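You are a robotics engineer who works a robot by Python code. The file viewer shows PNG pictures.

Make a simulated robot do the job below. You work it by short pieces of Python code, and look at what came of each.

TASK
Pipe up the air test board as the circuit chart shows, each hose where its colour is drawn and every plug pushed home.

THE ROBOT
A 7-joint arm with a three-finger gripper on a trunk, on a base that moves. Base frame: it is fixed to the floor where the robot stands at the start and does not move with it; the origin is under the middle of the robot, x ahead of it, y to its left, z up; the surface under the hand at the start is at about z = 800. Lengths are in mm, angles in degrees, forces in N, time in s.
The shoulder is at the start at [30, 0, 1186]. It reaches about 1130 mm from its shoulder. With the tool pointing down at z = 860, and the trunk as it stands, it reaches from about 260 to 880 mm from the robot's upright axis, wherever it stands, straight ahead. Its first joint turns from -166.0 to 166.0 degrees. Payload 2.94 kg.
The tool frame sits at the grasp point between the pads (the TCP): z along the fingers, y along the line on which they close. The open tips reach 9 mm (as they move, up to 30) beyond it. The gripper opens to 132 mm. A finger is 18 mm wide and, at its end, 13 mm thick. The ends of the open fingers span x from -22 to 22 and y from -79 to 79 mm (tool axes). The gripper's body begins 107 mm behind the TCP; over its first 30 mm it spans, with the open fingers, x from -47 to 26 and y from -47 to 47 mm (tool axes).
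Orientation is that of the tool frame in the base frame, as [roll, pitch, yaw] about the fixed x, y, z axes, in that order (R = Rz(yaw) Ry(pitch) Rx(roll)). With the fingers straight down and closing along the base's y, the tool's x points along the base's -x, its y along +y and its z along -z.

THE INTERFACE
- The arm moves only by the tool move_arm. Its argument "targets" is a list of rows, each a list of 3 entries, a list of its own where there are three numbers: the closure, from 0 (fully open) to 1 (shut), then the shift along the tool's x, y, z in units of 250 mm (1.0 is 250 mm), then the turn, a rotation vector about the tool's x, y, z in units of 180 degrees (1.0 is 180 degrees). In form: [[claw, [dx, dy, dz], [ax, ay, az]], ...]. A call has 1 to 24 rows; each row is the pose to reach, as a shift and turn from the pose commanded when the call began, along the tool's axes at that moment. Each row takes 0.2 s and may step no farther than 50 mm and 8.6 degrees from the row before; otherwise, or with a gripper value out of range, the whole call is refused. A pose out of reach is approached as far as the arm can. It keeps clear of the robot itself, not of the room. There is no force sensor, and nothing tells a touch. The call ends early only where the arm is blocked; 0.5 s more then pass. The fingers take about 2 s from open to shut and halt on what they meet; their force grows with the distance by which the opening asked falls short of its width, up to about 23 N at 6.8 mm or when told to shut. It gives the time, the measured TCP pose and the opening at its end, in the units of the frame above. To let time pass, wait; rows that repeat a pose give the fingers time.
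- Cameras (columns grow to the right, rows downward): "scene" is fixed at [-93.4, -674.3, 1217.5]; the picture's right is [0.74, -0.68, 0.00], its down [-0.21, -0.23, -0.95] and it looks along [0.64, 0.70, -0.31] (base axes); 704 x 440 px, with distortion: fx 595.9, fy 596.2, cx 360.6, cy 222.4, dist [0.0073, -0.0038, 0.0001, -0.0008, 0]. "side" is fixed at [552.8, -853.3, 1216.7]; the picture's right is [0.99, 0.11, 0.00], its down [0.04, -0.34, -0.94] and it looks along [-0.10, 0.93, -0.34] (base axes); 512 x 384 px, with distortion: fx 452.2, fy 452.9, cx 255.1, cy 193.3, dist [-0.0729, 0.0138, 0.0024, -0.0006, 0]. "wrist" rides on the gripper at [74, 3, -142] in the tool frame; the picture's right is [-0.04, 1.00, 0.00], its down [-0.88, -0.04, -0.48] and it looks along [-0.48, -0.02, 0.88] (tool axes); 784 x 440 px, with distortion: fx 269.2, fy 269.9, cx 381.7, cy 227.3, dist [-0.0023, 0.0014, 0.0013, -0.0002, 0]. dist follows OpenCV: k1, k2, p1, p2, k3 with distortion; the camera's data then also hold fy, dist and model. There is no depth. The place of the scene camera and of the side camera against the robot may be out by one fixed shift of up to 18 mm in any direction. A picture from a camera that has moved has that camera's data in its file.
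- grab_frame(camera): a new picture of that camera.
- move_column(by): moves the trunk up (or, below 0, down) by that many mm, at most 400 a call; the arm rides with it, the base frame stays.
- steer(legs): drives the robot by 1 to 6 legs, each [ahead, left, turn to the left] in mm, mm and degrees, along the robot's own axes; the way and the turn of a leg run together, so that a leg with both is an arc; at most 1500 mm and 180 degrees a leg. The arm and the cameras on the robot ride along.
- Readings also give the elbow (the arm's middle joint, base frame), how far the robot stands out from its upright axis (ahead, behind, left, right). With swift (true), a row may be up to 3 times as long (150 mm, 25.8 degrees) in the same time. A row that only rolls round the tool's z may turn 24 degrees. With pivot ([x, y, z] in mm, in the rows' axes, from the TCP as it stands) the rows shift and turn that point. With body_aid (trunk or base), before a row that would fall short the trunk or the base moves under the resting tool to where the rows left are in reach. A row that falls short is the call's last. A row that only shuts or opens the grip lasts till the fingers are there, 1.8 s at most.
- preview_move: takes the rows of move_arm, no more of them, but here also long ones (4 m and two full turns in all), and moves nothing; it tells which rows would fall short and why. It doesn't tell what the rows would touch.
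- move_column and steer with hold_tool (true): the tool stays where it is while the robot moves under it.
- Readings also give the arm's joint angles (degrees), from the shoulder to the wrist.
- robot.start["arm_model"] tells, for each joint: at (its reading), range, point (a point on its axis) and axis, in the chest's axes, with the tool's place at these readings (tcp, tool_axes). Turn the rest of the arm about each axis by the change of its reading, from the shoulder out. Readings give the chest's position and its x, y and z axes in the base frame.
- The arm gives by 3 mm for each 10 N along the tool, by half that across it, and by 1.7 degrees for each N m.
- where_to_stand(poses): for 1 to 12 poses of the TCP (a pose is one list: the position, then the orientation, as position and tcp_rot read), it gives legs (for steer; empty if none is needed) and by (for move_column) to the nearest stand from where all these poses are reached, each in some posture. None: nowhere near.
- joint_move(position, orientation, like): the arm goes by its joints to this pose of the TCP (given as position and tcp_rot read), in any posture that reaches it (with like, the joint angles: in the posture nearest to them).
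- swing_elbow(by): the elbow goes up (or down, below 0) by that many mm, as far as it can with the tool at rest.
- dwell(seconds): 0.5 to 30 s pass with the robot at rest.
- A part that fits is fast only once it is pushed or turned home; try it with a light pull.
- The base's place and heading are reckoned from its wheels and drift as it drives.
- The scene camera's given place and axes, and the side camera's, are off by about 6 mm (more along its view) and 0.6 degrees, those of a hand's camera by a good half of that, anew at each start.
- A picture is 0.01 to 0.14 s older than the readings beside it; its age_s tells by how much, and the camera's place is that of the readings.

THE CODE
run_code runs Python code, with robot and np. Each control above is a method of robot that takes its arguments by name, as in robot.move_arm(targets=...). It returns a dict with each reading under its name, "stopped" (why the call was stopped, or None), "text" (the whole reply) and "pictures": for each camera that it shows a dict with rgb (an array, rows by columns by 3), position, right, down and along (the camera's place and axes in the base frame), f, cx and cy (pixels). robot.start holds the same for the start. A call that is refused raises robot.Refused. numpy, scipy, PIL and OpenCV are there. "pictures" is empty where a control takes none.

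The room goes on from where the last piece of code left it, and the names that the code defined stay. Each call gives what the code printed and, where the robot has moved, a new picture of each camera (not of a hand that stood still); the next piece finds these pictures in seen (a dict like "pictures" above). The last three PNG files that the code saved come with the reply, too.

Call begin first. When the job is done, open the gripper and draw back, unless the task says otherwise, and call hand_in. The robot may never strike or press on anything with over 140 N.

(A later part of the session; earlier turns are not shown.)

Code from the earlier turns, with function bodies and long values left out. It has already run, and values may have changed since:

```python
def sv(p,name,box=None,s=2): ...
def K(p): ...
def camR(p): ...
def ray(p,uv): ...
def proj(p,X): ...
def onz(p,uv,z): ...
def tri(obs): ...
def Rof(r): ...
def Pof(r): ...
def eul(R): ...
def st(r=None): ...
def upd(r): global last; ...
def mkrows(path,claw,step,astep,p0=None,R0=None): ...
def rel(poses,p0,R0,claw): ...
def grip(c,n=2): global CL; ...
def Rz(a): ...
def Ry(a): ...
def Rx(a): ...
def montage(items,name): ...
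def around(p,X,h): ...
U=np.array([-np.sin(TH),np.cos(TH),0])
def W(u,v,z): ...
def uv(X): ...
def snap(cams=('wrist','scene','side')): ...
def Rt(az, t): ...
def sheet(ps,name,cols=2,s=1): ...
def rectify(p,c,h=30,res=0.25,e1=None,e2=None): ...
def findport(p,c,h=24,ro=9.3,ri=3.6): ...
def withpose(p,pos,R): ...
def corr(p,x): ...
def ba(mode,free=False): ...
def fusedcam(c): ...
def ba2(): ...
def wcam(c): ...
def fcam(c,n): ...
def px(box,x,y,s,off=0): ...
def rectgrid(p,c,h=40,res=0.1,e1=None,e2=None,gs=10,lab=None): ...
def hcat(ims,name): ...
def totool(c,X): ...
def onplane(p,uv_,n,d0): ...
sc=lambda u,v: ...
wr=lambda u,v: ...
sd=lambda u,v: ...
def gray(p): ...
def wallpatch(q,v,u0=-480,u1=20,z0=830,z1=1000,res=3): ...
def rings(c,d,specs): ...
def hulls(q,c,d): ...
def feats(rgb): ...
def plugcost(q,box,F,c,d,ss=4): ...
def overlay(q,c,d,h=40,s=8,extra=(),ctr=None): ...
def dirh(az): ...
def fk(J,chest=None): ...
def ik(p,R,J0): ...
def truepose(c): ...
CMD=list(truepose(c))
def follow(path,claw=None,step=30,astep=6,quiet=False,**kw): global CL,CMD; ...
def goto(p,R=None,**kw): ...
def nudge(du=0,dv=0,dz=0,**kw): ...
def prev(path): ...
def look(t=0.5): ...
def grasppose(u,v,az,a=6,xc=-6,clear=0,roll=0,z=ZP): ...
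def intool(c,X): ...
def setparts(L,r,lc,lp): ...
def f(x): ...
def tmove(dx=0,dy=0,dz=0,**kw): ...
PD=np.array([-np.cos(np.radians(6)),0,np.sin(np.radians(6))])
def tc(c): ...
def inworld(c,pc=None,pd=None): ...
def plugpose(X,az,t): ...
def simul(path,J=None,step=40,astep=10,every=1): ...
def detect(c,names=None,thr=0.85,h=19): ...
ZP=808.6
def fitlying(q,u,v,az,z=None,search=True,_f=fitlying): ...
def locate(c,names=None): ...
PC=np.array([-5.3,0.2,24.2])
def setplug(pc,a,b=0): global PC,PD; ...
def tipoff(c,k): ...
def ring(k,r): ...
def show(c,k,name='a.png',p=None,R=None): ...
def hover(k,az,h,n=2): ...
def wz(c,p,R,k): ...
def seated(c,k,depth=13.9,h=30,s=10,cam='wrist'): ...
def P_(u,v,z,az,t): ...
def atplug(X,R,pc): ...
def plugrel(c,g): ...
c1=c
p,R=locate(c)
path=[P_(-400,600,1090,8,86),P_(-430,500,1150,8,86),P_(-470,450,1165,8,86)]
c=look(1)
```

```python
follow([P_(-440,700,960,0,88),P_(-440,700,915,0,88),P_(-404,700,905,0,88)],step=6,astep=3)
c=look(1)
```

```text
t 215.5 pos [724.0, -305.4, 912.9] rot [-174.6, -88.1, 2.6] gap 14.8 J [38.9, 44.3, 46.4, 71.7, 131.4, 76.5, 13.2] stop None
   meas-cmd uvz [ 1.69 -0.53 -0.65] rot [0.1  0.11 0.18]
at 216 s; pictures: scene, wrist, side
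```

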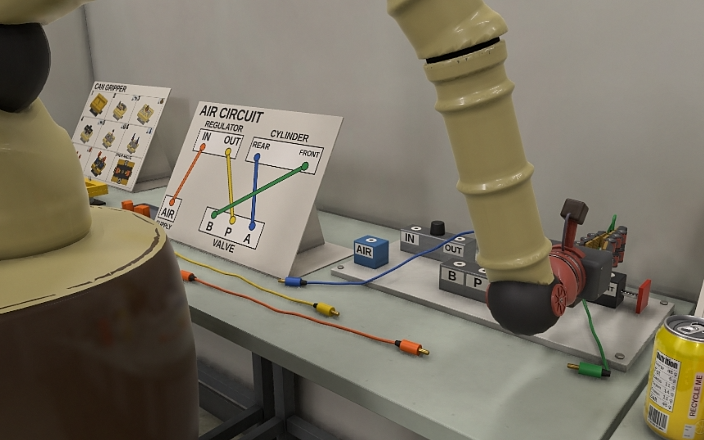

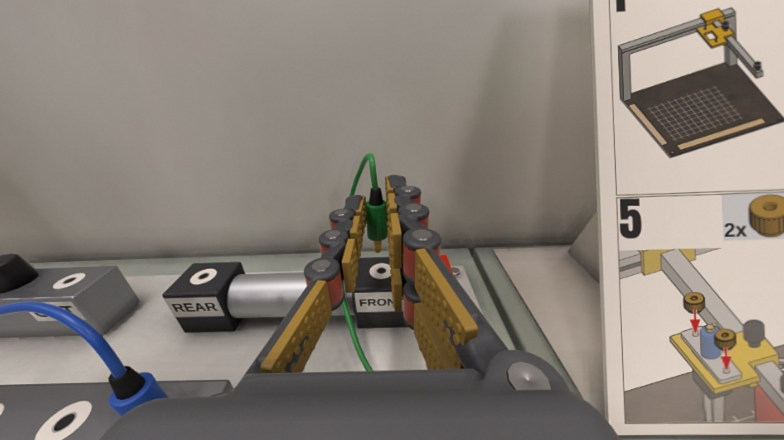

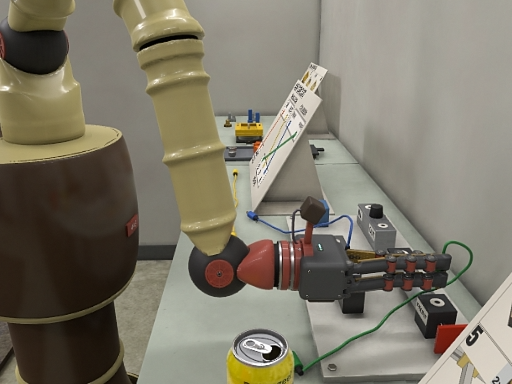

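```python
setplug([-7.9,0.3,24.6],2)
c,p,R=hover('FRONT',0,4,3); show(c,'FRONT',p=p,R=R)
```

```text
t 217.3 pos [724.1, -306.1, 898.6] rot [-175.0, -88.2, 2.9] gap 14.8 J [38.8, 46.3, 46.3, 70.2, 131.5, 76.8, 12.8] stop None
   meas-cmd uvz [ 0.74 -1.59 -0.27] rot [0.   0.21 0.16]
  ports ['OUT', 'P', 'REAR'] res 0.06
  tip-port uvz [ 0.63 -2.14  4.61] tilt u,v [0.2  0.07]
  ports ['OUT', 'P', 'REAR'] res 0.06
  tip-port uvz [ 0.59 -0.08  5.11] tilt u,v [0.15 0.08]
  ports ['OUT', 'REAR'] res 0.02
  tip-port uvz [0.31 0.68 3.62] tilt u,v [0.18 0.11]
  ports ['OUT', 'REAR'] res 0.01
  tip-port uvz [0.23 0.68 3.57] tilt u,v [0.17 0.11]
at 221 s; pictures: scene, wrist, side, a.png
```

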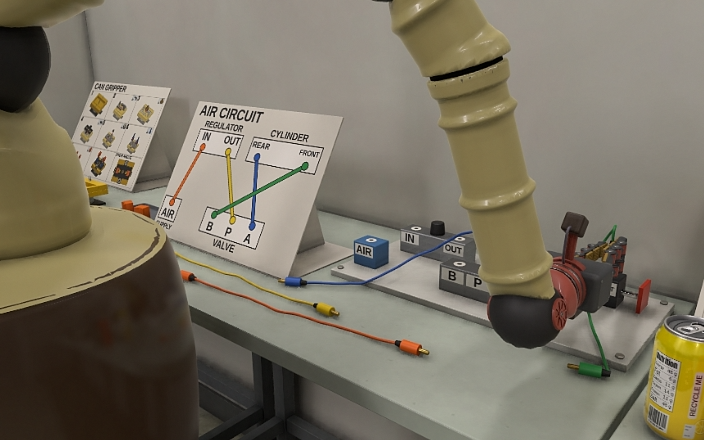

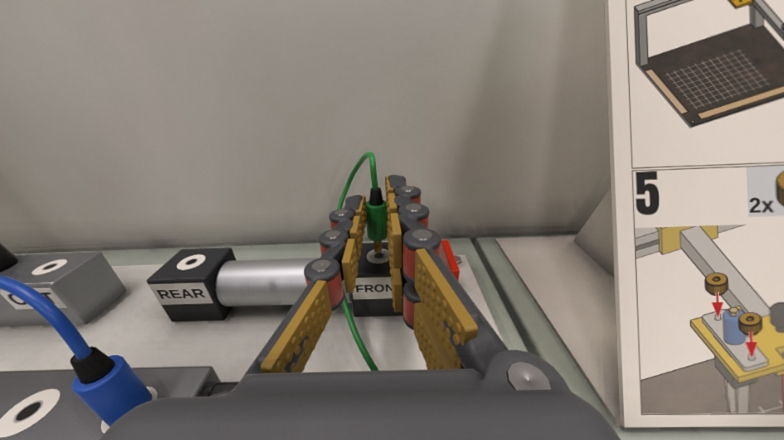

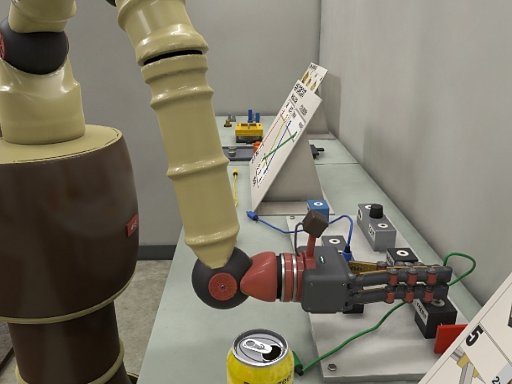

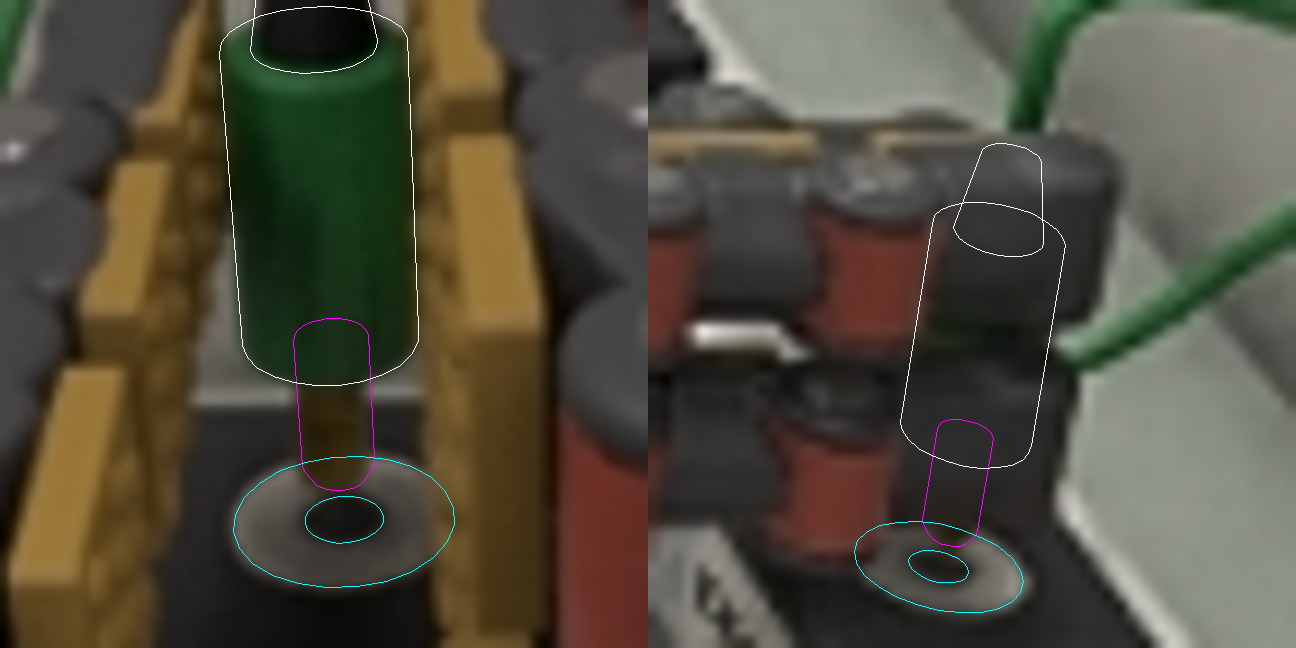

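```python
def push(k,steps,maxlag=6.0):
    ims=[]
    for dz in steps:
        nudge(dz=dz,step=1.5,quiet=True); c=look(); o,p,R=tipoff(c,k); lag=uv(p-CMD[0]); print('   lag',lag,c['gap']); ims.append(wz(c,p,R,k))
        if lag[2]>maxlag or (o[2]>-3 and lag[2]>2.5): break
    hcat(ims[-4:],'a.png'); return c,o,lag
setplug([-7.9,-0.05,24.6],2)
nudge(-0.7,-0.6,0,quiet=True); c=look(); tipoff(c,'FRONT')
c,o,lag=push('FRONT',[-4,-3,-4,-4,-3,-2.5,-2,-2])
```

```text
ports ['OUT', 'P', 'REAR'] res 0.05
  tip-port uvz [-1.44 -1.42  4.8 ] tilt u,v [0.14 0.08]
  ports ['OUT', 'REAR'] res 0.01
  tip-port uvz [ 0.02  0.18 -0.7 ] tilt u,v [0.19 0.14]
   lag [ 1.72 -0.84 -2.43] 14.8
  ports ['OUT', 'REAR'] res 0.02
  tip-port uvz [-0.37 -0.4  -2.6 ] tilt u,v [0.18 0.34]
   lag [ 1.34 -1.55 -1.42] 14.8
  ports ['OUT', 'REAR'] res 0.01
  tip-port uvz [-0.1   0.08 -6.84] tilt u,v [0.28 0.23]
   lag [ 1.53 -1.   -1.61] 14.8
  ports ['OUT', 'REAR'] res 0.07
  tip-port uvz [-0.24 -0.12 -8.34] tilt u,v [-0.1   0.66]
   lag [ 1.62 -1.47  0.7 ] 14.8
  ports ['OUT', 'REAR'] res 0.02
  tip-port uvz [-0.06  0.1  -9.41] tilt u,v [-0.    0.66]
   lag [ 1.67 -1.25  2.63] 14.8
  ports ['OUT', 'REAR'] res 0.02
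  tip-port uvz [ -0.53  -0.2  -12.24] tilt u,v [0.04 0.69]
   lag [ 1.14 -1.56  2.29] 14.8
  ports ['OUT', 'REAR'] res 0.02
  tip-port uvz [ -0.29  -0.08 -13.41] tilt u,v [-0.07  0.8 ]
   lag [ 1.47 -1.51  3.07] 14.8
  ports ['OUT', 'REAR'] res 0.05
  tip-port uvz [ -0.14   0.19 -13.67] tilt u,v [-0.09  0.98]
   lag [ 1.62 -1.35  4.73] 14.8
at 232 s; pictures: scene, wrist, side, a.png
```

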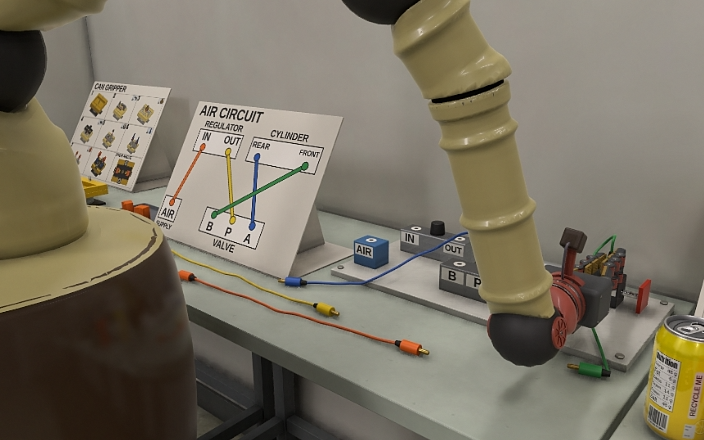

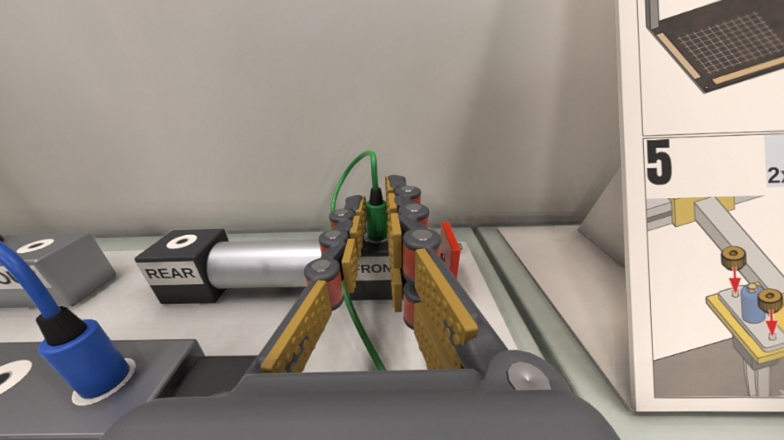

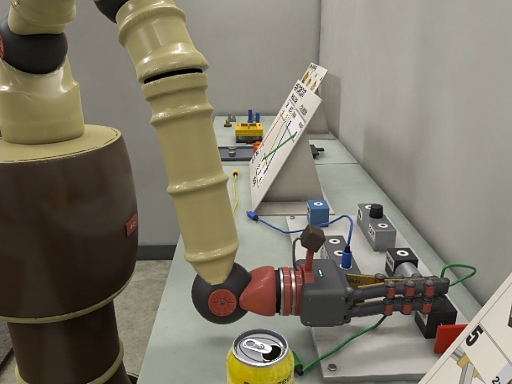

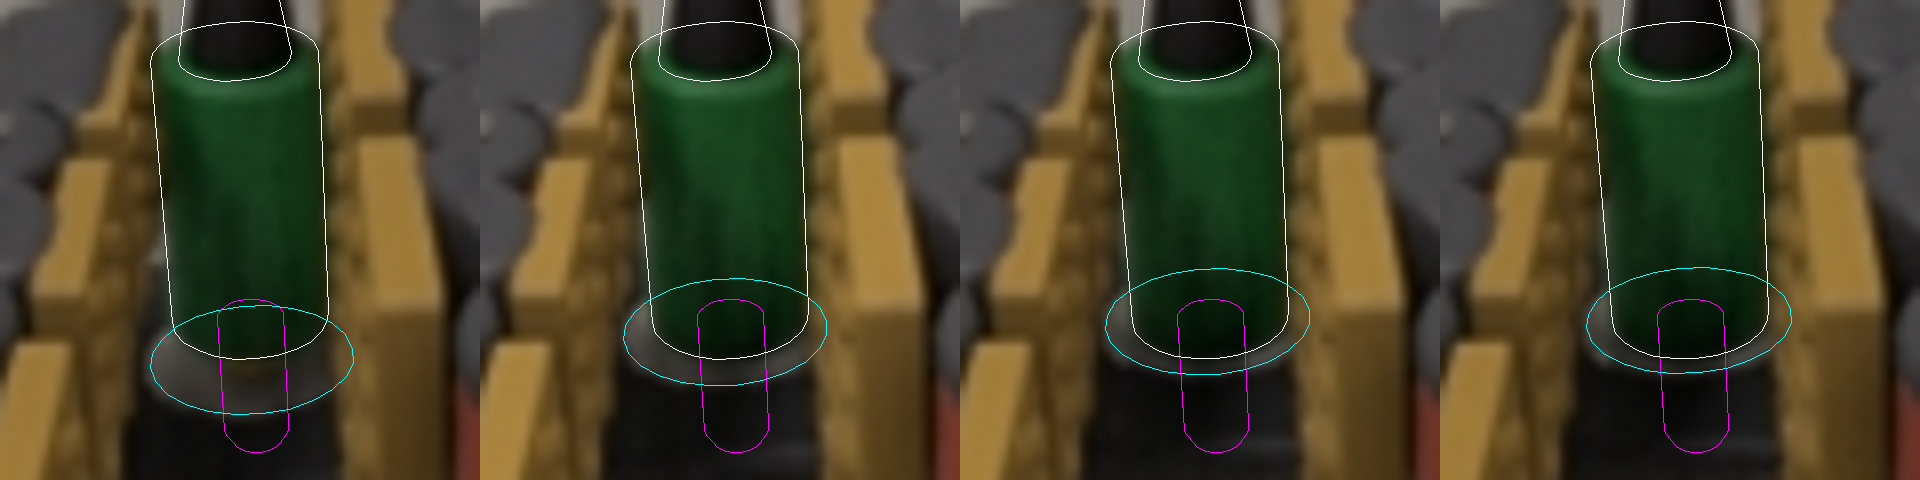

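```python
def servo(k,want,n=3,tol=.5,use=(1,1,1)):
    for i in range(n):
        c=look(); o,p,R=tipoff(c,k); e=(np.array(want)-o)*use
        if np.abs(e).max()<tol: break
        nudge(*e,step=2,quiet=True)
    else: c=look(); o,p,R=tipoff(c,k)
    return c,o,p
def finish(k,o,lag,up=3.0,fwd=1.0):
    # unload, regrip higher, push, light pull, release
    nudge(dz=lag[2]-0.5,step=2,quiet=True); grip(0.82,3)
    f=uv(CMD[1][:,2]); f=f[:2]/np.linalg.norm(f[:2])*fwd
    c,o2,p=servo(k,[f[0],f[1],o[2]+up],n=3,tol=.7)
    grip(1.0,5); c=look(); o3,p,R=tipoff(c,k); lag=uv(p-CMD[0]); ims=[seated(c,k,s=8)]
    for i in range(5):
        nudge(dz=-np.clip(6.3-lag[2],1,5),step=1.5,quiet=True); c=look(); o4,p,R=tipoff(c,k); lag=uv(p-CMD[0]); print('   lag',lag,c['gap'])
        if lag[2]>5.5 or o4[2]<o[2]-0.3: break
    ims.append(seated(c,k,s=8)); print('  moved by',o4[2]-o3[2])
    nudge(dz=lag[2]+2.5,step=1.5,quiet=True); c=look(); o5,p,R=tipoff(c,k); lag=uv(p-CMD[0]); print('   pull lag',lag,'rose',o5[2]-o4[2]); ims.append(seated(c,k,s=8))
    nudge(dz=-2.3,step=1.5,quiet=True); grip(0.79,3); c=look(); locate(c); ims.append(seated(c,k,s=8)); hcat(ims,'a.png')
finish('FRONT',o,lag)
```

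```text
t 234.1 pos [726.8, -308.3, 879.2] rot [171.2, -88.5, 16.5] gap 24.0 J [38.7, 49.6, 46.0, 67.6, 132.0, 77.2, 12.1] stop None
  ports ['OUT', 'REAR'] res 0.03
  tip-port uvz [ -1.31   0.51 -13.47] tilt u,v [-0.23  0.46]
  ports ['OUT', 'REAR'] res 0.03
  tip-port uvz [ -0.06   0.4  -13.45] tilt u,v [-0.08  0.2 ]
  ports ['OUT', 'REAR'] res 0.04
  tip-port uvz [ -0.4    0.96 -10.82] tilt u,v [-0.05  0.18]
t 238.6 pos [727.9, -307.6, 882.8] rot [179.2, -88.0, 8.5] gap 14.7 J [38.6, 48.7, 46.0, 68.3, 132.1, 76.8, 12.3] stop None
  ports ['OUT', 'REAR'] res 0.02
  tip-port uvz [-0.37  1.8  -9.54] tilt u,v [-0.03  0.11]
  ports ['OUT', 'REAR'] res 0.02
  tip-port uvz [ -0.25   2.02 -10.04] tilt u,v [-0.12  0.86]
   lag [ 0.32 -0.54  3.62] 14.7
  ports ['OUT', 'REAR'] res 0.04
  tip-port uvz [ -0.36   2.1  -10.14] tilt u,v [-0.14  1.16]
   lag [ 0.21 -0.65  6.07] 14.7
  moved by -0.6018253898801049
  ports ['OUT', 'REAR'] res 0.02
  tip-port uvz [-0.37  1.68 -9.94] tilt u,v [-0.05  0.18]
   pull lag [ 0.22 -0.47 -1.88] rose 0.20370552312840573
t 245.7 pos [727.5, -306.5, 881.0] rot [178.9, -88.2, 8.7] gap 28.3 J [38.5, 48.9, 46.1, 68.1, 132.2, 77.0, 12.2] stop None
  ports ['OUT', 'REAR'] res 0.03
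at 246 s; pictures: scene, wrist, side, a.png
```

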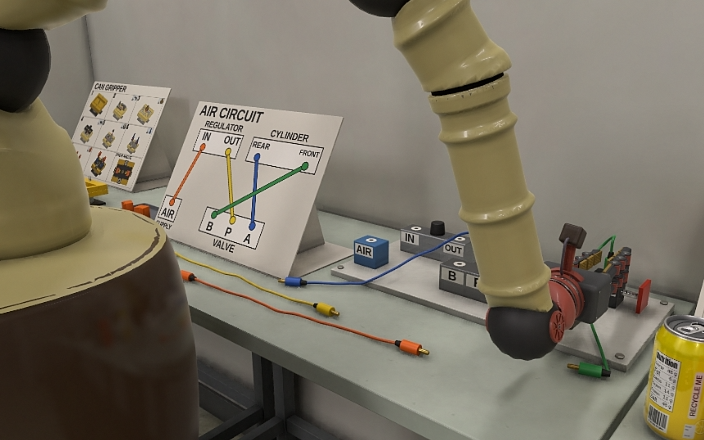

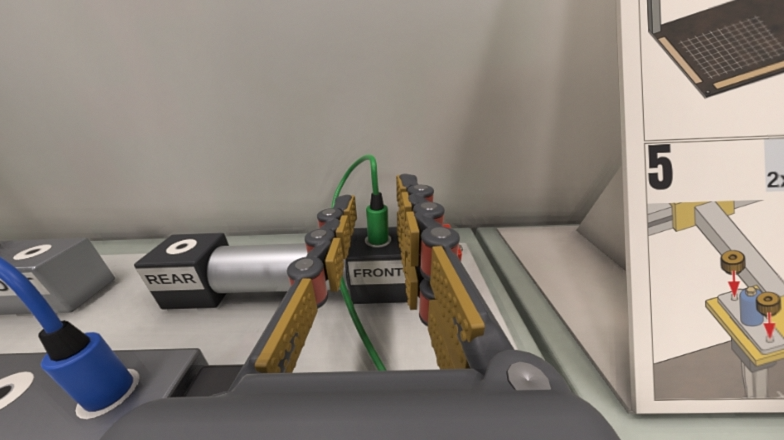

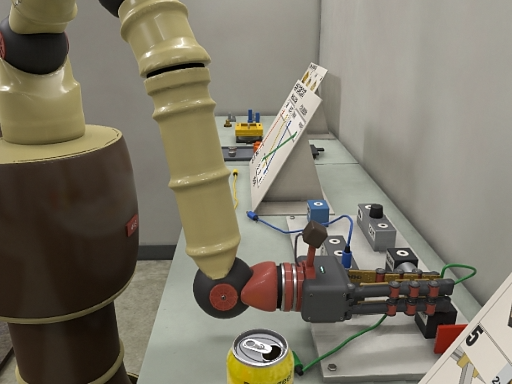

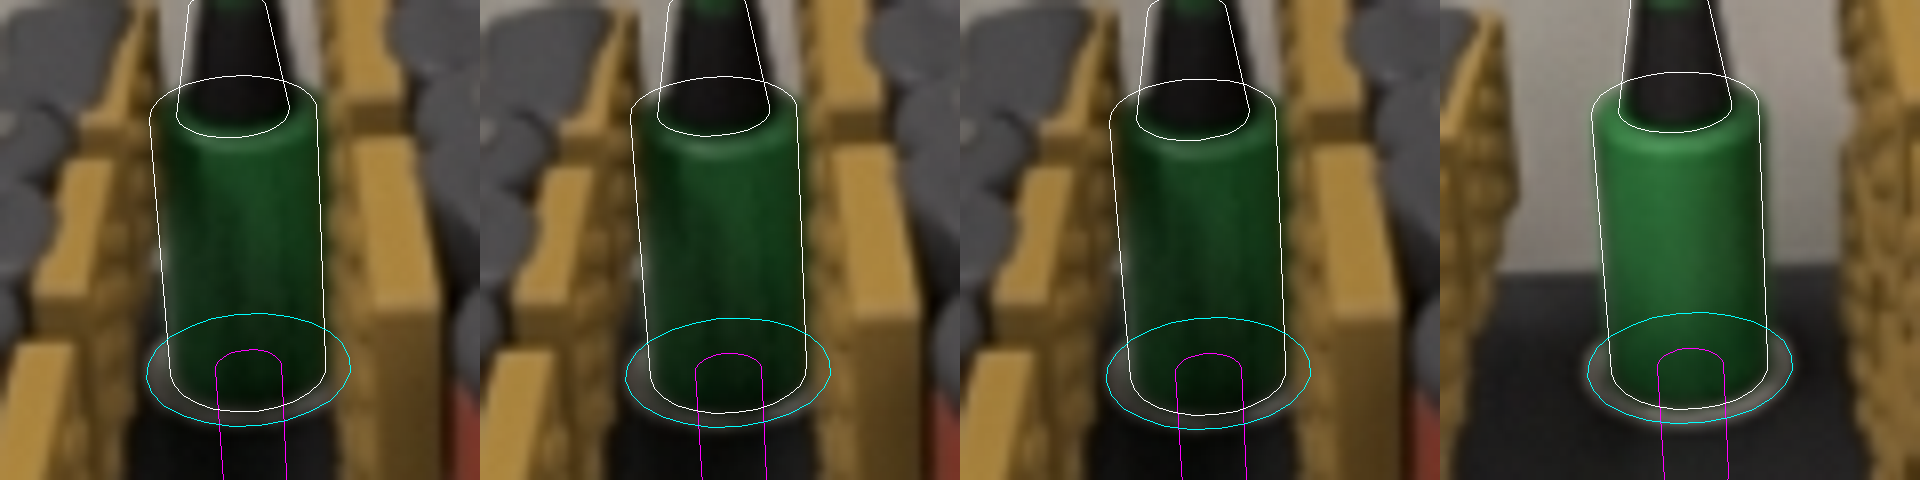

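```python
nudge(dv=-25,dz=8,step=6,quiet=True); nudge(dv=-20,dz=40,step=15,quiet=True)
def T_(u,v,z,az,t): return W(u,v,z),Rt(az,t)
path=[T_(-400,620,1020,0,85),T_(-300,560,1040,35,55),T_(-220,500,1050,80,20),T_(-180,470,1050,120,0),T_(-150,450,1040,200,0),T_(-100,440,1020,270,0),T_(-30,440,980,315,-4)]
follow(path,step=40,astep=8)
c=look(); q=wcam(c); rectgrid(q,W(-60,500,ZP),150,0.4,gs=20,lab=1).save('a.png')
```

```text
t 261.1 pos [438.4, 31.1, 978.6] rot [-180.0, 3.9, -37.1] gap 28.3 J [-2.7, -0.4, 35.7, 111.9, 4.3, 35.7, -143.8] stop None
   meas-cmd uvz [ 0.55 -1.49 -1.4 ] rot [ 0.   0.1 -0. ]
at 262 s; pictures: scene, wrist, side, a.png
```

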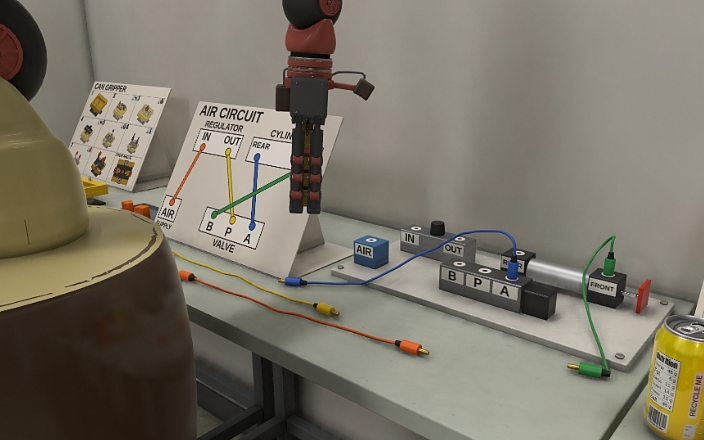

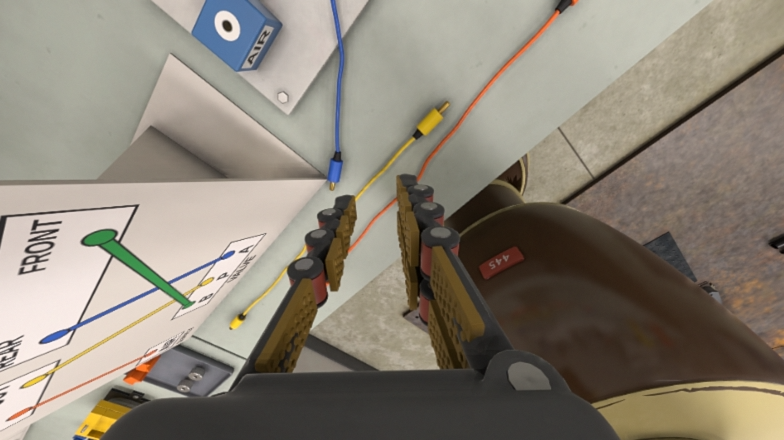

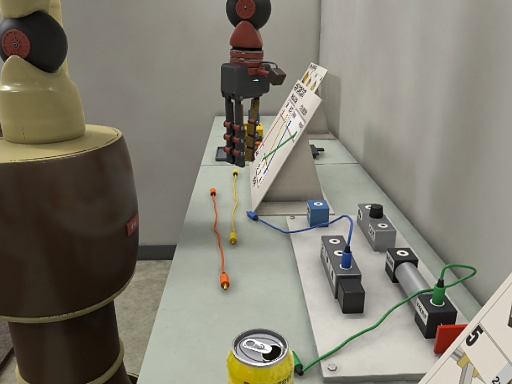

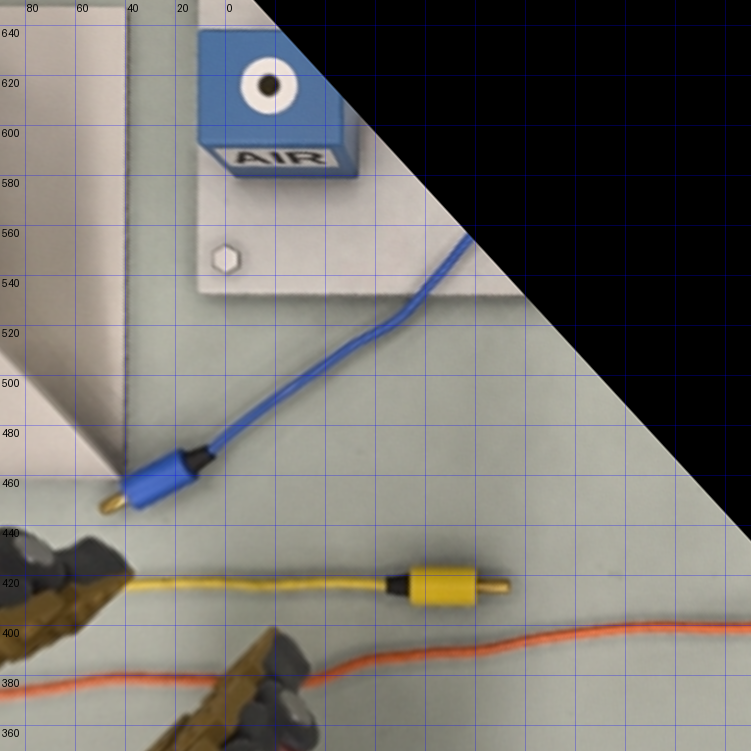

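```python
b2=fitlying(q,26,458,-61); print(b2)
_,R=grasppose(*b2,a=5)
pG=atplug(W(b2[0],b2[1],ZP),R,[-7.5,0,24.3])
follow([(pG+W(-25,-5,110),R),(pG+W(-25,-5,55),R)],claw=0.85,step=15,astep=4)
c=look(); q=wcam(c); b2=fitlying(q,*b2,search=False); print(b2)
hcat([rectgrid(q,W(20,470,ZP),50,0.125,lab=1),rectgrid(q,W(20,470,802),50,0.125,lab=1)],'a.png')
for z in (820,850,900,1000):
    pass
for n,cam in (('scene',fcam(c,'scene')),):
    print([uv(onplane(cam,p_,U,41)) for p_ in ((287.4,280.7),(343,117))])
```

```text
[ 25.69 458.83 -62.28]
t 263.8 pos [453.8, 56.0, 884.5] rot [179.8, 4.9, -54.3] gap 19.3 J [-4.8, 9.8, 41.2, 106.4, 9.7, 25.4, -129.9] stop None
   meas-cmd uvz [ 0.89 -1.1  -2.65] rot [-0.21  0.1  -0.08]
[ 55.84 454.09 -80.34]
[array([ 41.  , 459.26, 805.31]), array([  41.  ,  607.04, 1064.86])]
at 264 s; pictures: scene, wrist, side, a.png
```

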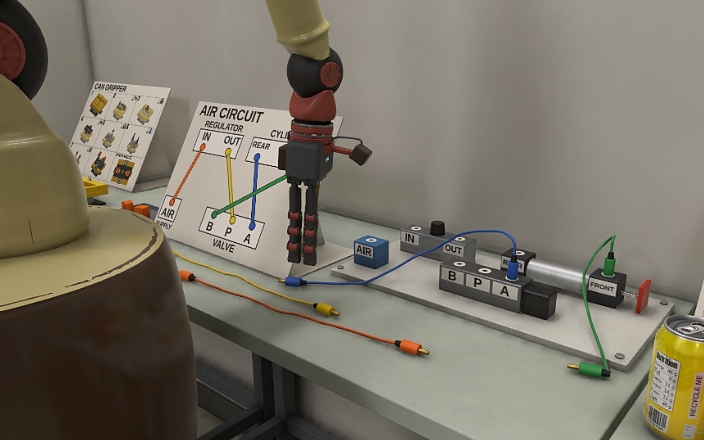

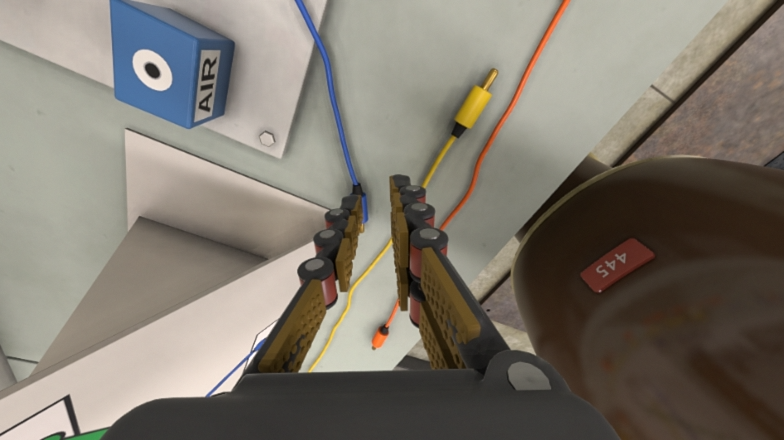

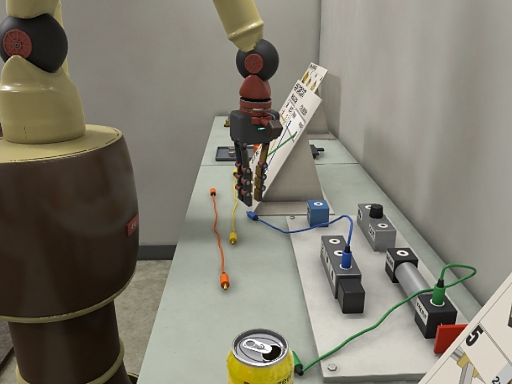

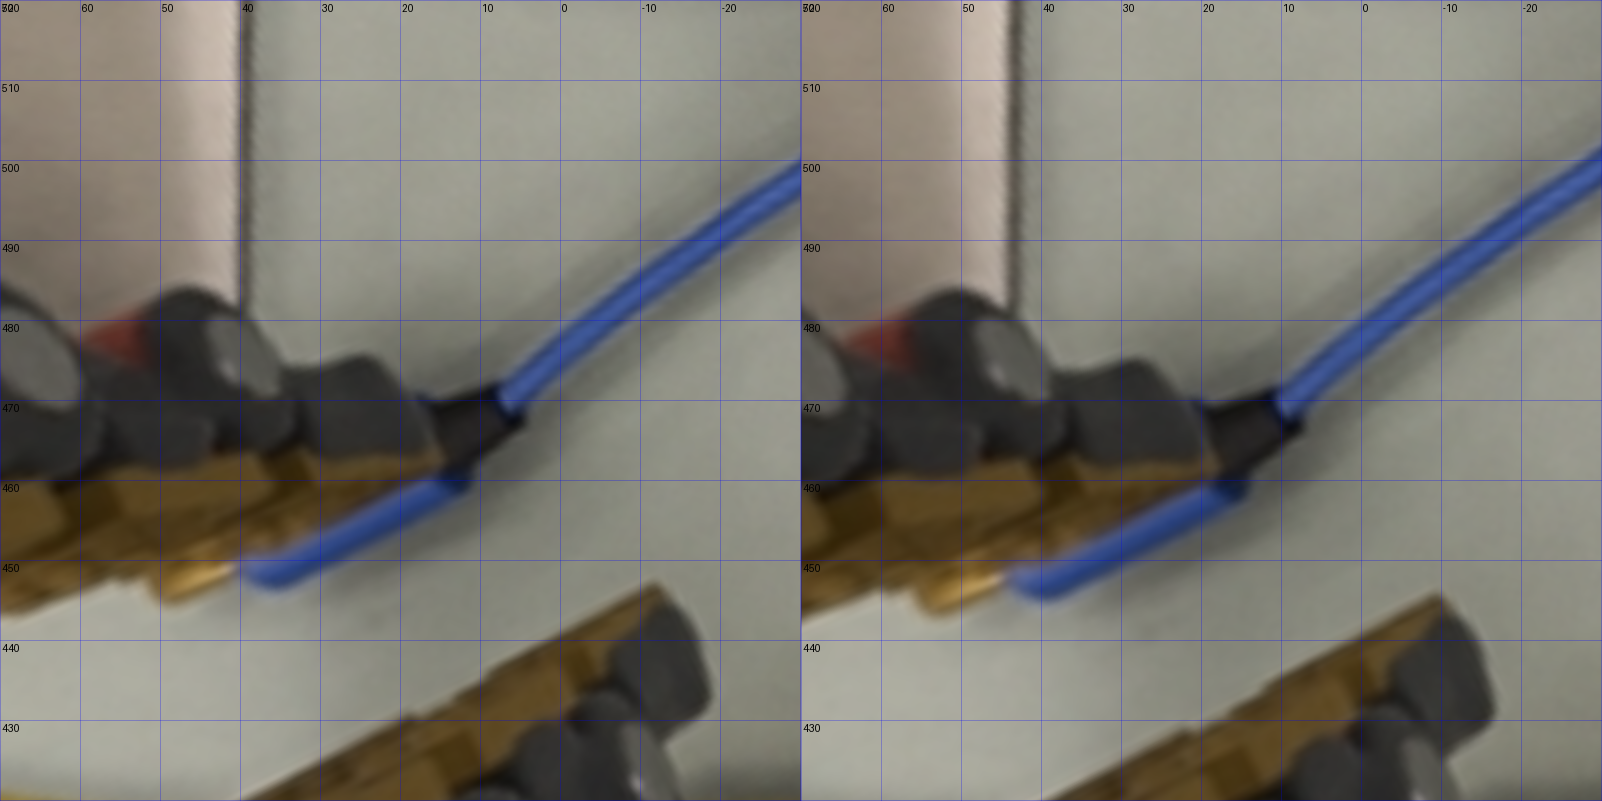

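```python
b2=np.array([25.7,458.8,-62.3])
_,R=grasppose(b2[0],b2[1],-63.5,a=4,roll=-3); print(R[:,2]@dirh(28))
pG=atplug(W(b2[0],b2[1],ZP),R,[-7.8,0,24.0])
follow([(pG+W(-12,-3,40),R),(pG+W(-1.5,0,14),R)],step=8,astep=3)
c=look(); b2,q=plugrel(c,b2)
hcat([overlay(q,W(b2[0],b2[1],ZP),-dirh(b2[2]),h=60,s=6),overlay(fcam(c,'scene'),W(b2[0],b2[1],ZP),-dirh(b2[2]),h=45,s=8)],'a.png')
```

```text
0.05401658955305762
t 266.2 pos [454.4, 78.7, 842.7] rot [-177.2, 3.9, -55.3] gap 19.3 J [-7.4, 12.1, 45.4, 104.7, 16.1, 17.4, -132.5] stop None
   meas-cmd uvz [ 0.31 -1.02 -3.27] rot [-0.21  0.09 -0.09]
  ports ['AIR'] res 0.01
  plug [ 25.72 460.6  -62.33] in tool [-7.37 -1.56 35.45] lag [ 0.3   0.11 -2.63]
at 267 s; pictures: scene, wrist, side, a.png
```

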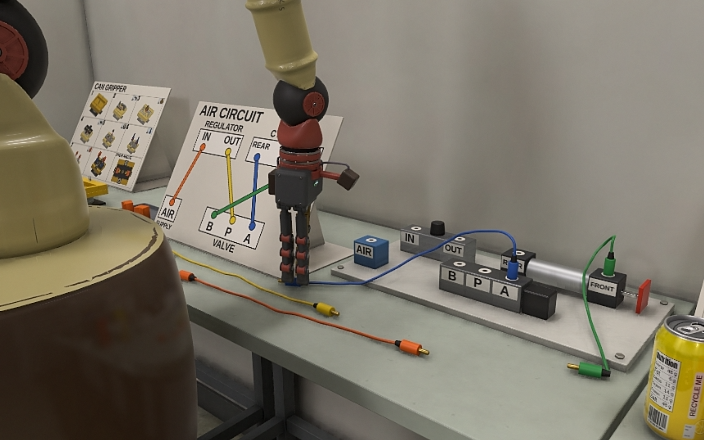

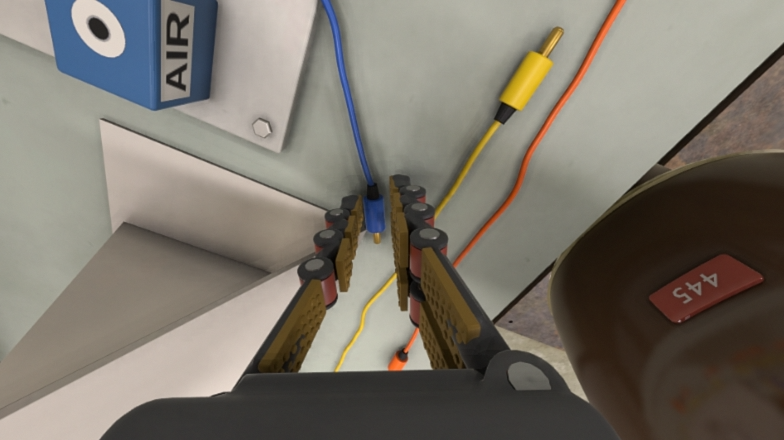

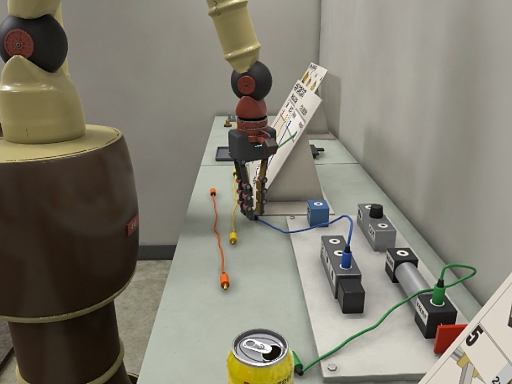

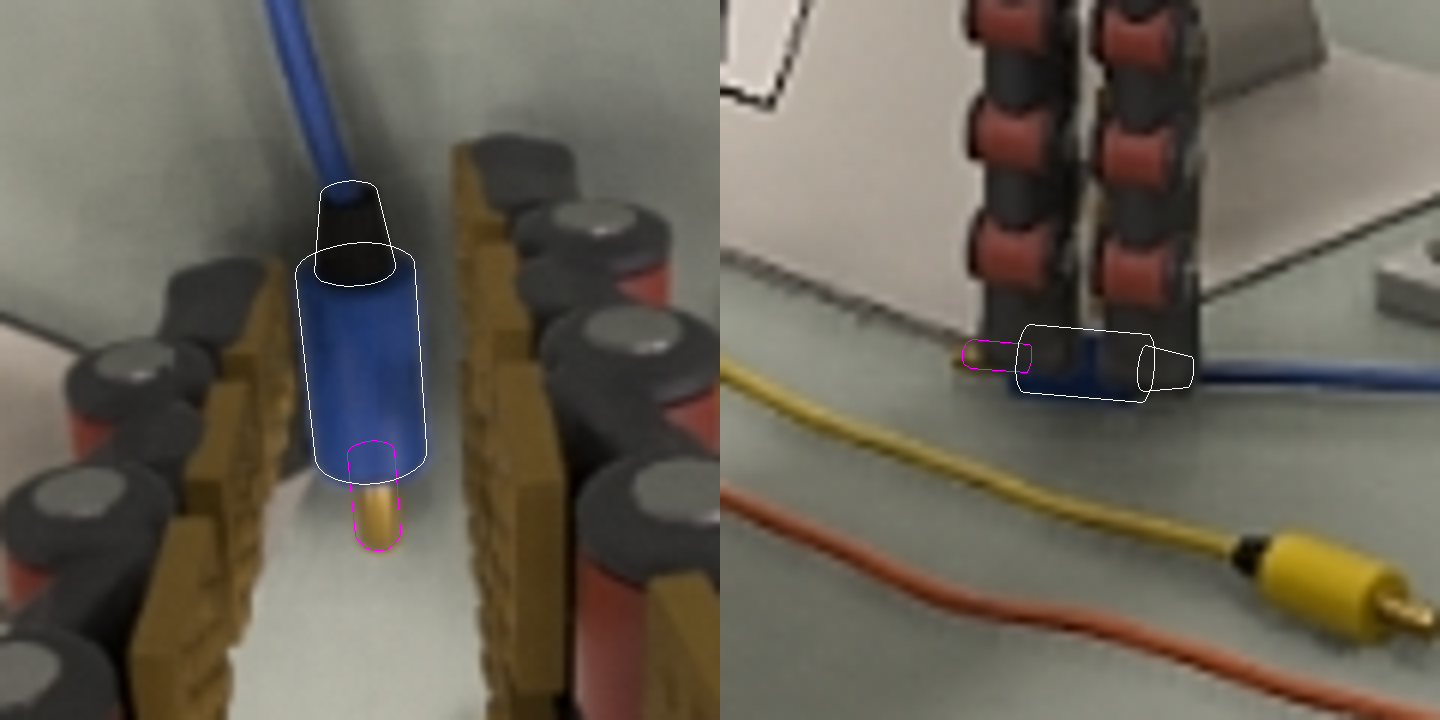

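```python
tmove(0.2,-0.8,7,step=2,quiet=True); c=look(); b2,q=plugrel(c,b2)
p,Rr=locate(c); e=Rr.T@(W(b2[0],b2[1],ZP)-p)-[-7.3,-0.3,23.0]; print(e)
tmove(*e,step=1.5,quiet=True); c=look(); b2,q=plugrel(c,b2)
grip(1.0,5); c=look(); b2,q=plugrel(c,b2); GA=c
follow([(CMD[0]+W(-5,-1,8),CMD[1]),(CMD[0]+W(-45,0,50),CMD[1])],step=8)
c=look(); setplug([-8,0.2,24.2],4)
hcat([overlay(tc(GA),PC,PD),overlay(tc(c),PC,PD),overlay(fcam(c,'scene'),*inworld(c),h=32,s=10)],'a.png')
```

```text
ports ['AIR'] res 0.0
  plug [ 25.56 460.01 -62.23] in tool [-8.19 -1.16 28.99] lag [-0.63 -0.54 -2.15]
  ports ['AIR'] res 0.0
[-0.89 -0.86  5.99]
no ports
  plug [ 24.89 459.44 -62.21] in tool [-6.88  0.16 22.98] lag [-0.71 -0.97 -2.1 ]
t 271.8 pos [455.4, 79.4, 830.0] rot [-177.1, 3.8, -55.4] gap 14.9 J [-7.7, 13.4, 46.4, 103.5, 17.2, 16.3, -133.3] stop None
no ports
  plug [ 24.87 459.55 -64.04] in tool [-6.91  0.3  22.58] lag [-0.67 -0.74 -2.5 ]
t 274.7 pos [461.5, 36.3, 881.5] rot [-177.0, 4.0, -55.3] gap 14.9 J [-1.6, 8.3, 43.4, 106.3, 13.0, 22.0, -135.0] stop None
   meas-cmd uvz [-0.14 -1.19 -1.66] rot [-0.01 -0.01 -0.09]
at 275 s; pictures: scene, wrist, side, a.png
```

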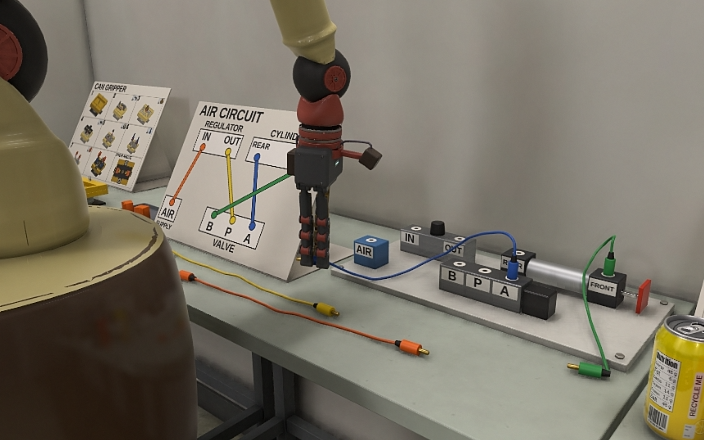

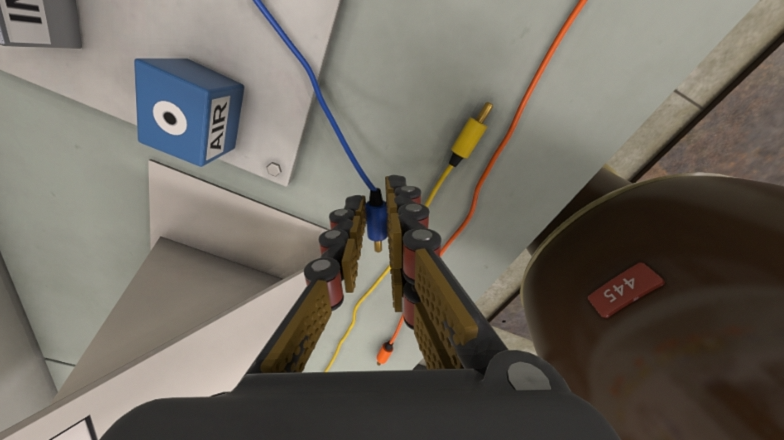

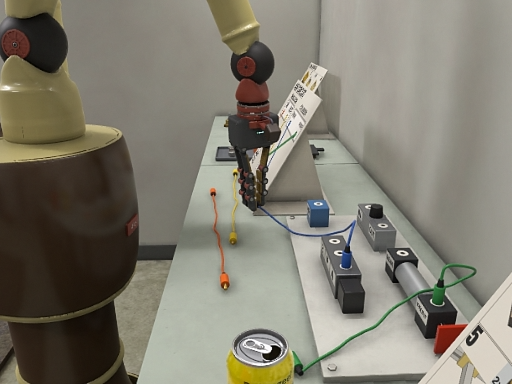

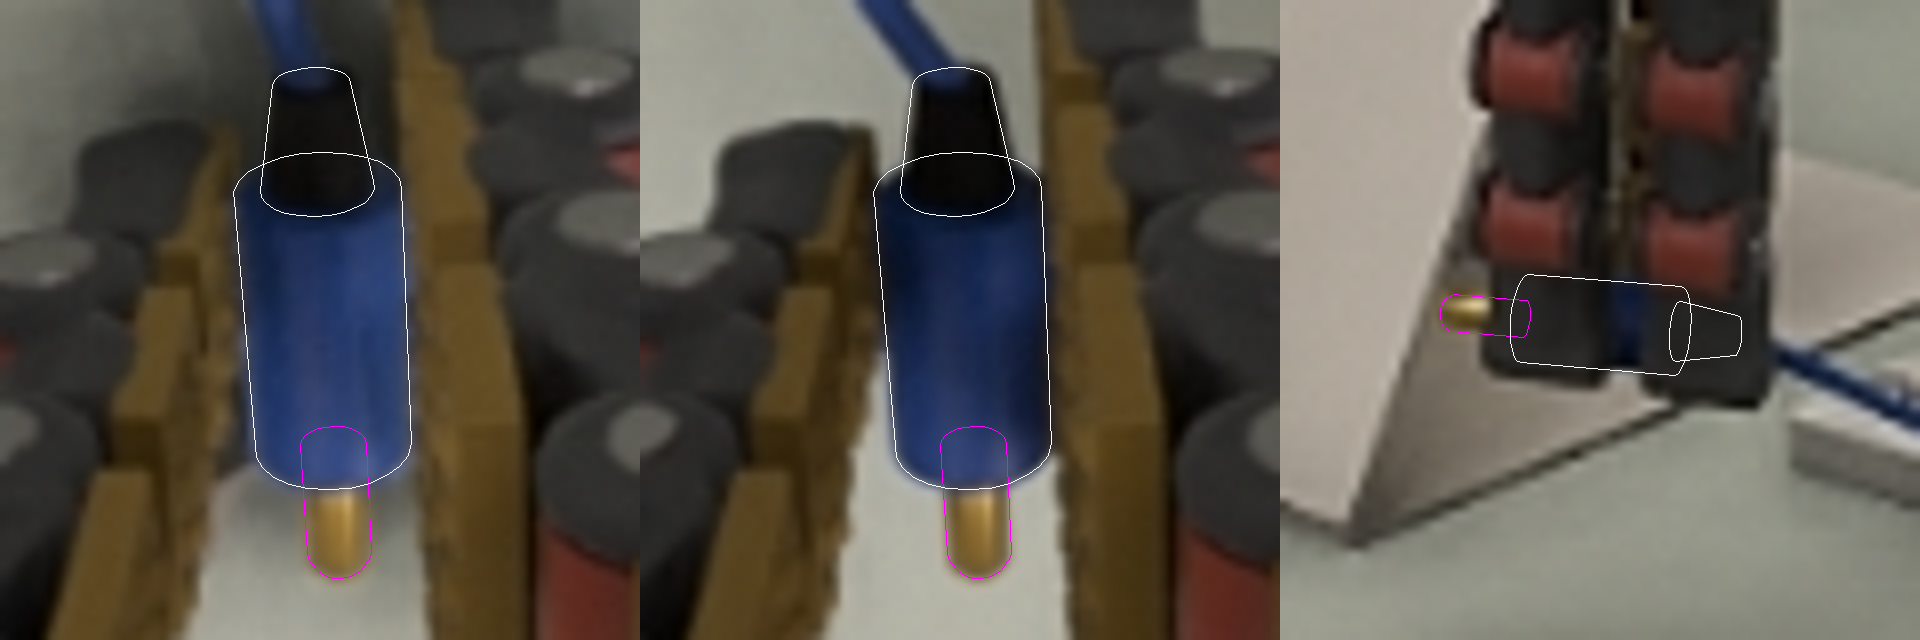

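```python
setplug([-7.8,0.2,24.2],4)
path=[P_(-80,490,980,-63,-4),P_(-150,560,1030,-60,35),P_(-220,650,1040,-50,70),P_(-259,700,1020,-45,86)]
simul(path+[P_(-259,702,870,-45,86)],every=2); prev(path+[P_(-259,702,870,-45,86)])
follow(path,step=15,astep=4)
c=look(1)
```

```text
[   0.    7.   41.  106.   10.   27. -134.] 0.0 tcp [-43. 471. 913.] wrist [ -64.  470. 1180.] elbow [ -33.  251. 1531.]
[   3.    5.   36.  104.    6.   37. -133.] 0.0 tcp [-73. 487. 973.] wrist [ -91.  492. 1241.] elbow [ -40.  226. 1555.]
[   1.    2.   34.  103.   -7.   37. -121.] 0.0 tcp [-102.  510. 1016.] wrist [ -79.  497. 1283.] elbow [ -30.  201. 1570.]
[ -4.  -5.  43. 101. -40.  34. -91.] 0.0 tcp [-130.  541. 1042.] wrist [ -30.  484. 1284.] elbow [ -11.  180. 1565.]
[ -8. -12.  58.  93. -72.  37. -63.] 0.0 tcp [-159.  577. 1055.] wrist [  -3.  476. 1248.] elbow [  -2.  175. 1534.]
[  -8.  -14.   73.   84. -101.   45.  -42.] 0.0 tcp [-189.  617. 1055.] wrist [  -4.  473. 1184.] elbow [  -2.  190. 1487.]
[  -4.   -7.   83.   72. -126.   57.  -26.] 0.0 tcp [-223.  660. 1043.] wrist [ -30.  483. 1098.] elbow [ -14.  229. 1426.]
[  -2.    6.   87.   60. -137.   65.  -18.] 0.0 tcp [-242.  684.  992.] wrist [ -53.  495. 1011.] elbow [ -28.  272. 1360.]
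[  -2.   18.   88.   52. -138.   69.  -15.] 0.0 tcp [-242.  685.  917.] wrist [-53. 496. 936.] elbow [ -32.  302. 1302.]
every row is in reach
t 283.2 pos [708.4, -145.2, 1027.9] rot [177.4, -85.9, -34.3] gap 14.9 J [-1.9, 1.8, 81.9, 68.8, -136.4, 65.2, -18.6] stop None
   meas-cmd uvz [ 0.99 -1.74 -1.57] rot [ 0.19 -0.1  -0.2 ]
at 284 s; pictures: scene, wrist, side
```

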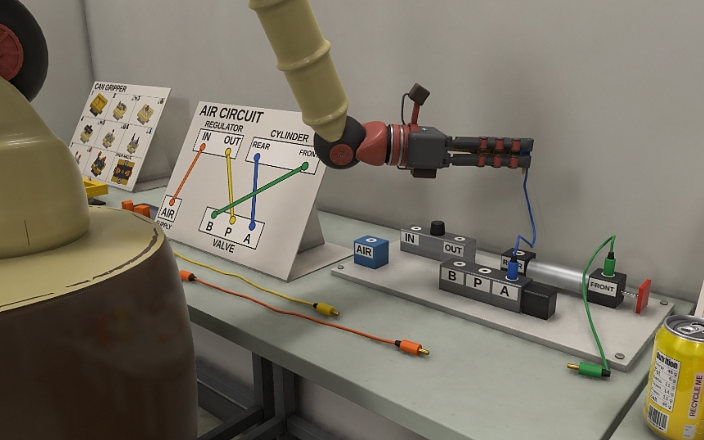

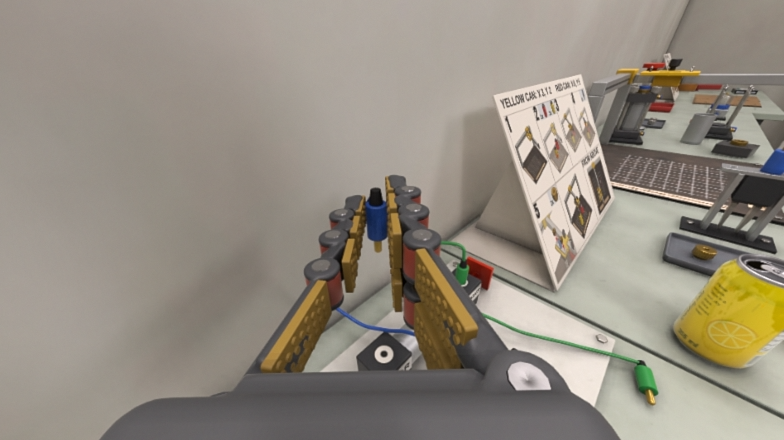

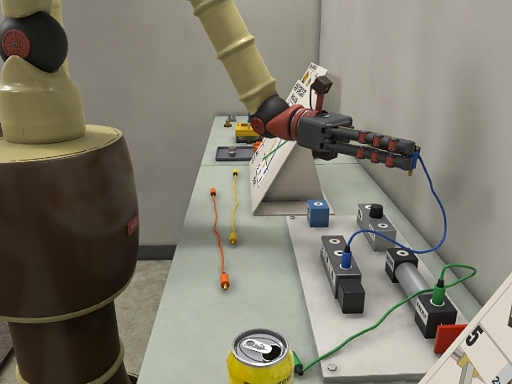

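```python
c0=c; p,R=locate(c)
im0=overlay(fcam(c,'scene'),p+R@PC,R@PD,h=24,s=10); im1=overlay(fcam(c,'side'),p+R@PC,R@PD,h=24,s=10)
follow([P_(-290,705,990,-45,86),P_(-290,705,945,-45,86),P_(-262,702,925,-45,86)],step=8,astep=4)
c=look(1)
hcat([overlay(tc(c),PC,PD,h=30),im0,im1],'a.png')
montage([(c['scene'],(440,180,640,320),4),(c['side'],(320,190,500,330),4)],'b.png')
```

```text
ports ['REAR'] res 0.01
t 288.0 pos [712.4, -147.5, 932.0] rot [177.0, -85.9, -34.0] gap 14.9 J [-1.6, 16.7, 83.2, 59.1, -138.5, 69.9, -13.8] stop None
   meas-cmd uvz [ 1.16 -0.09 -2.47] rot [ 0.09 -0.09 -0.22]
at 289 s; pictures: scene, wrist, side, a.png, b.png
```

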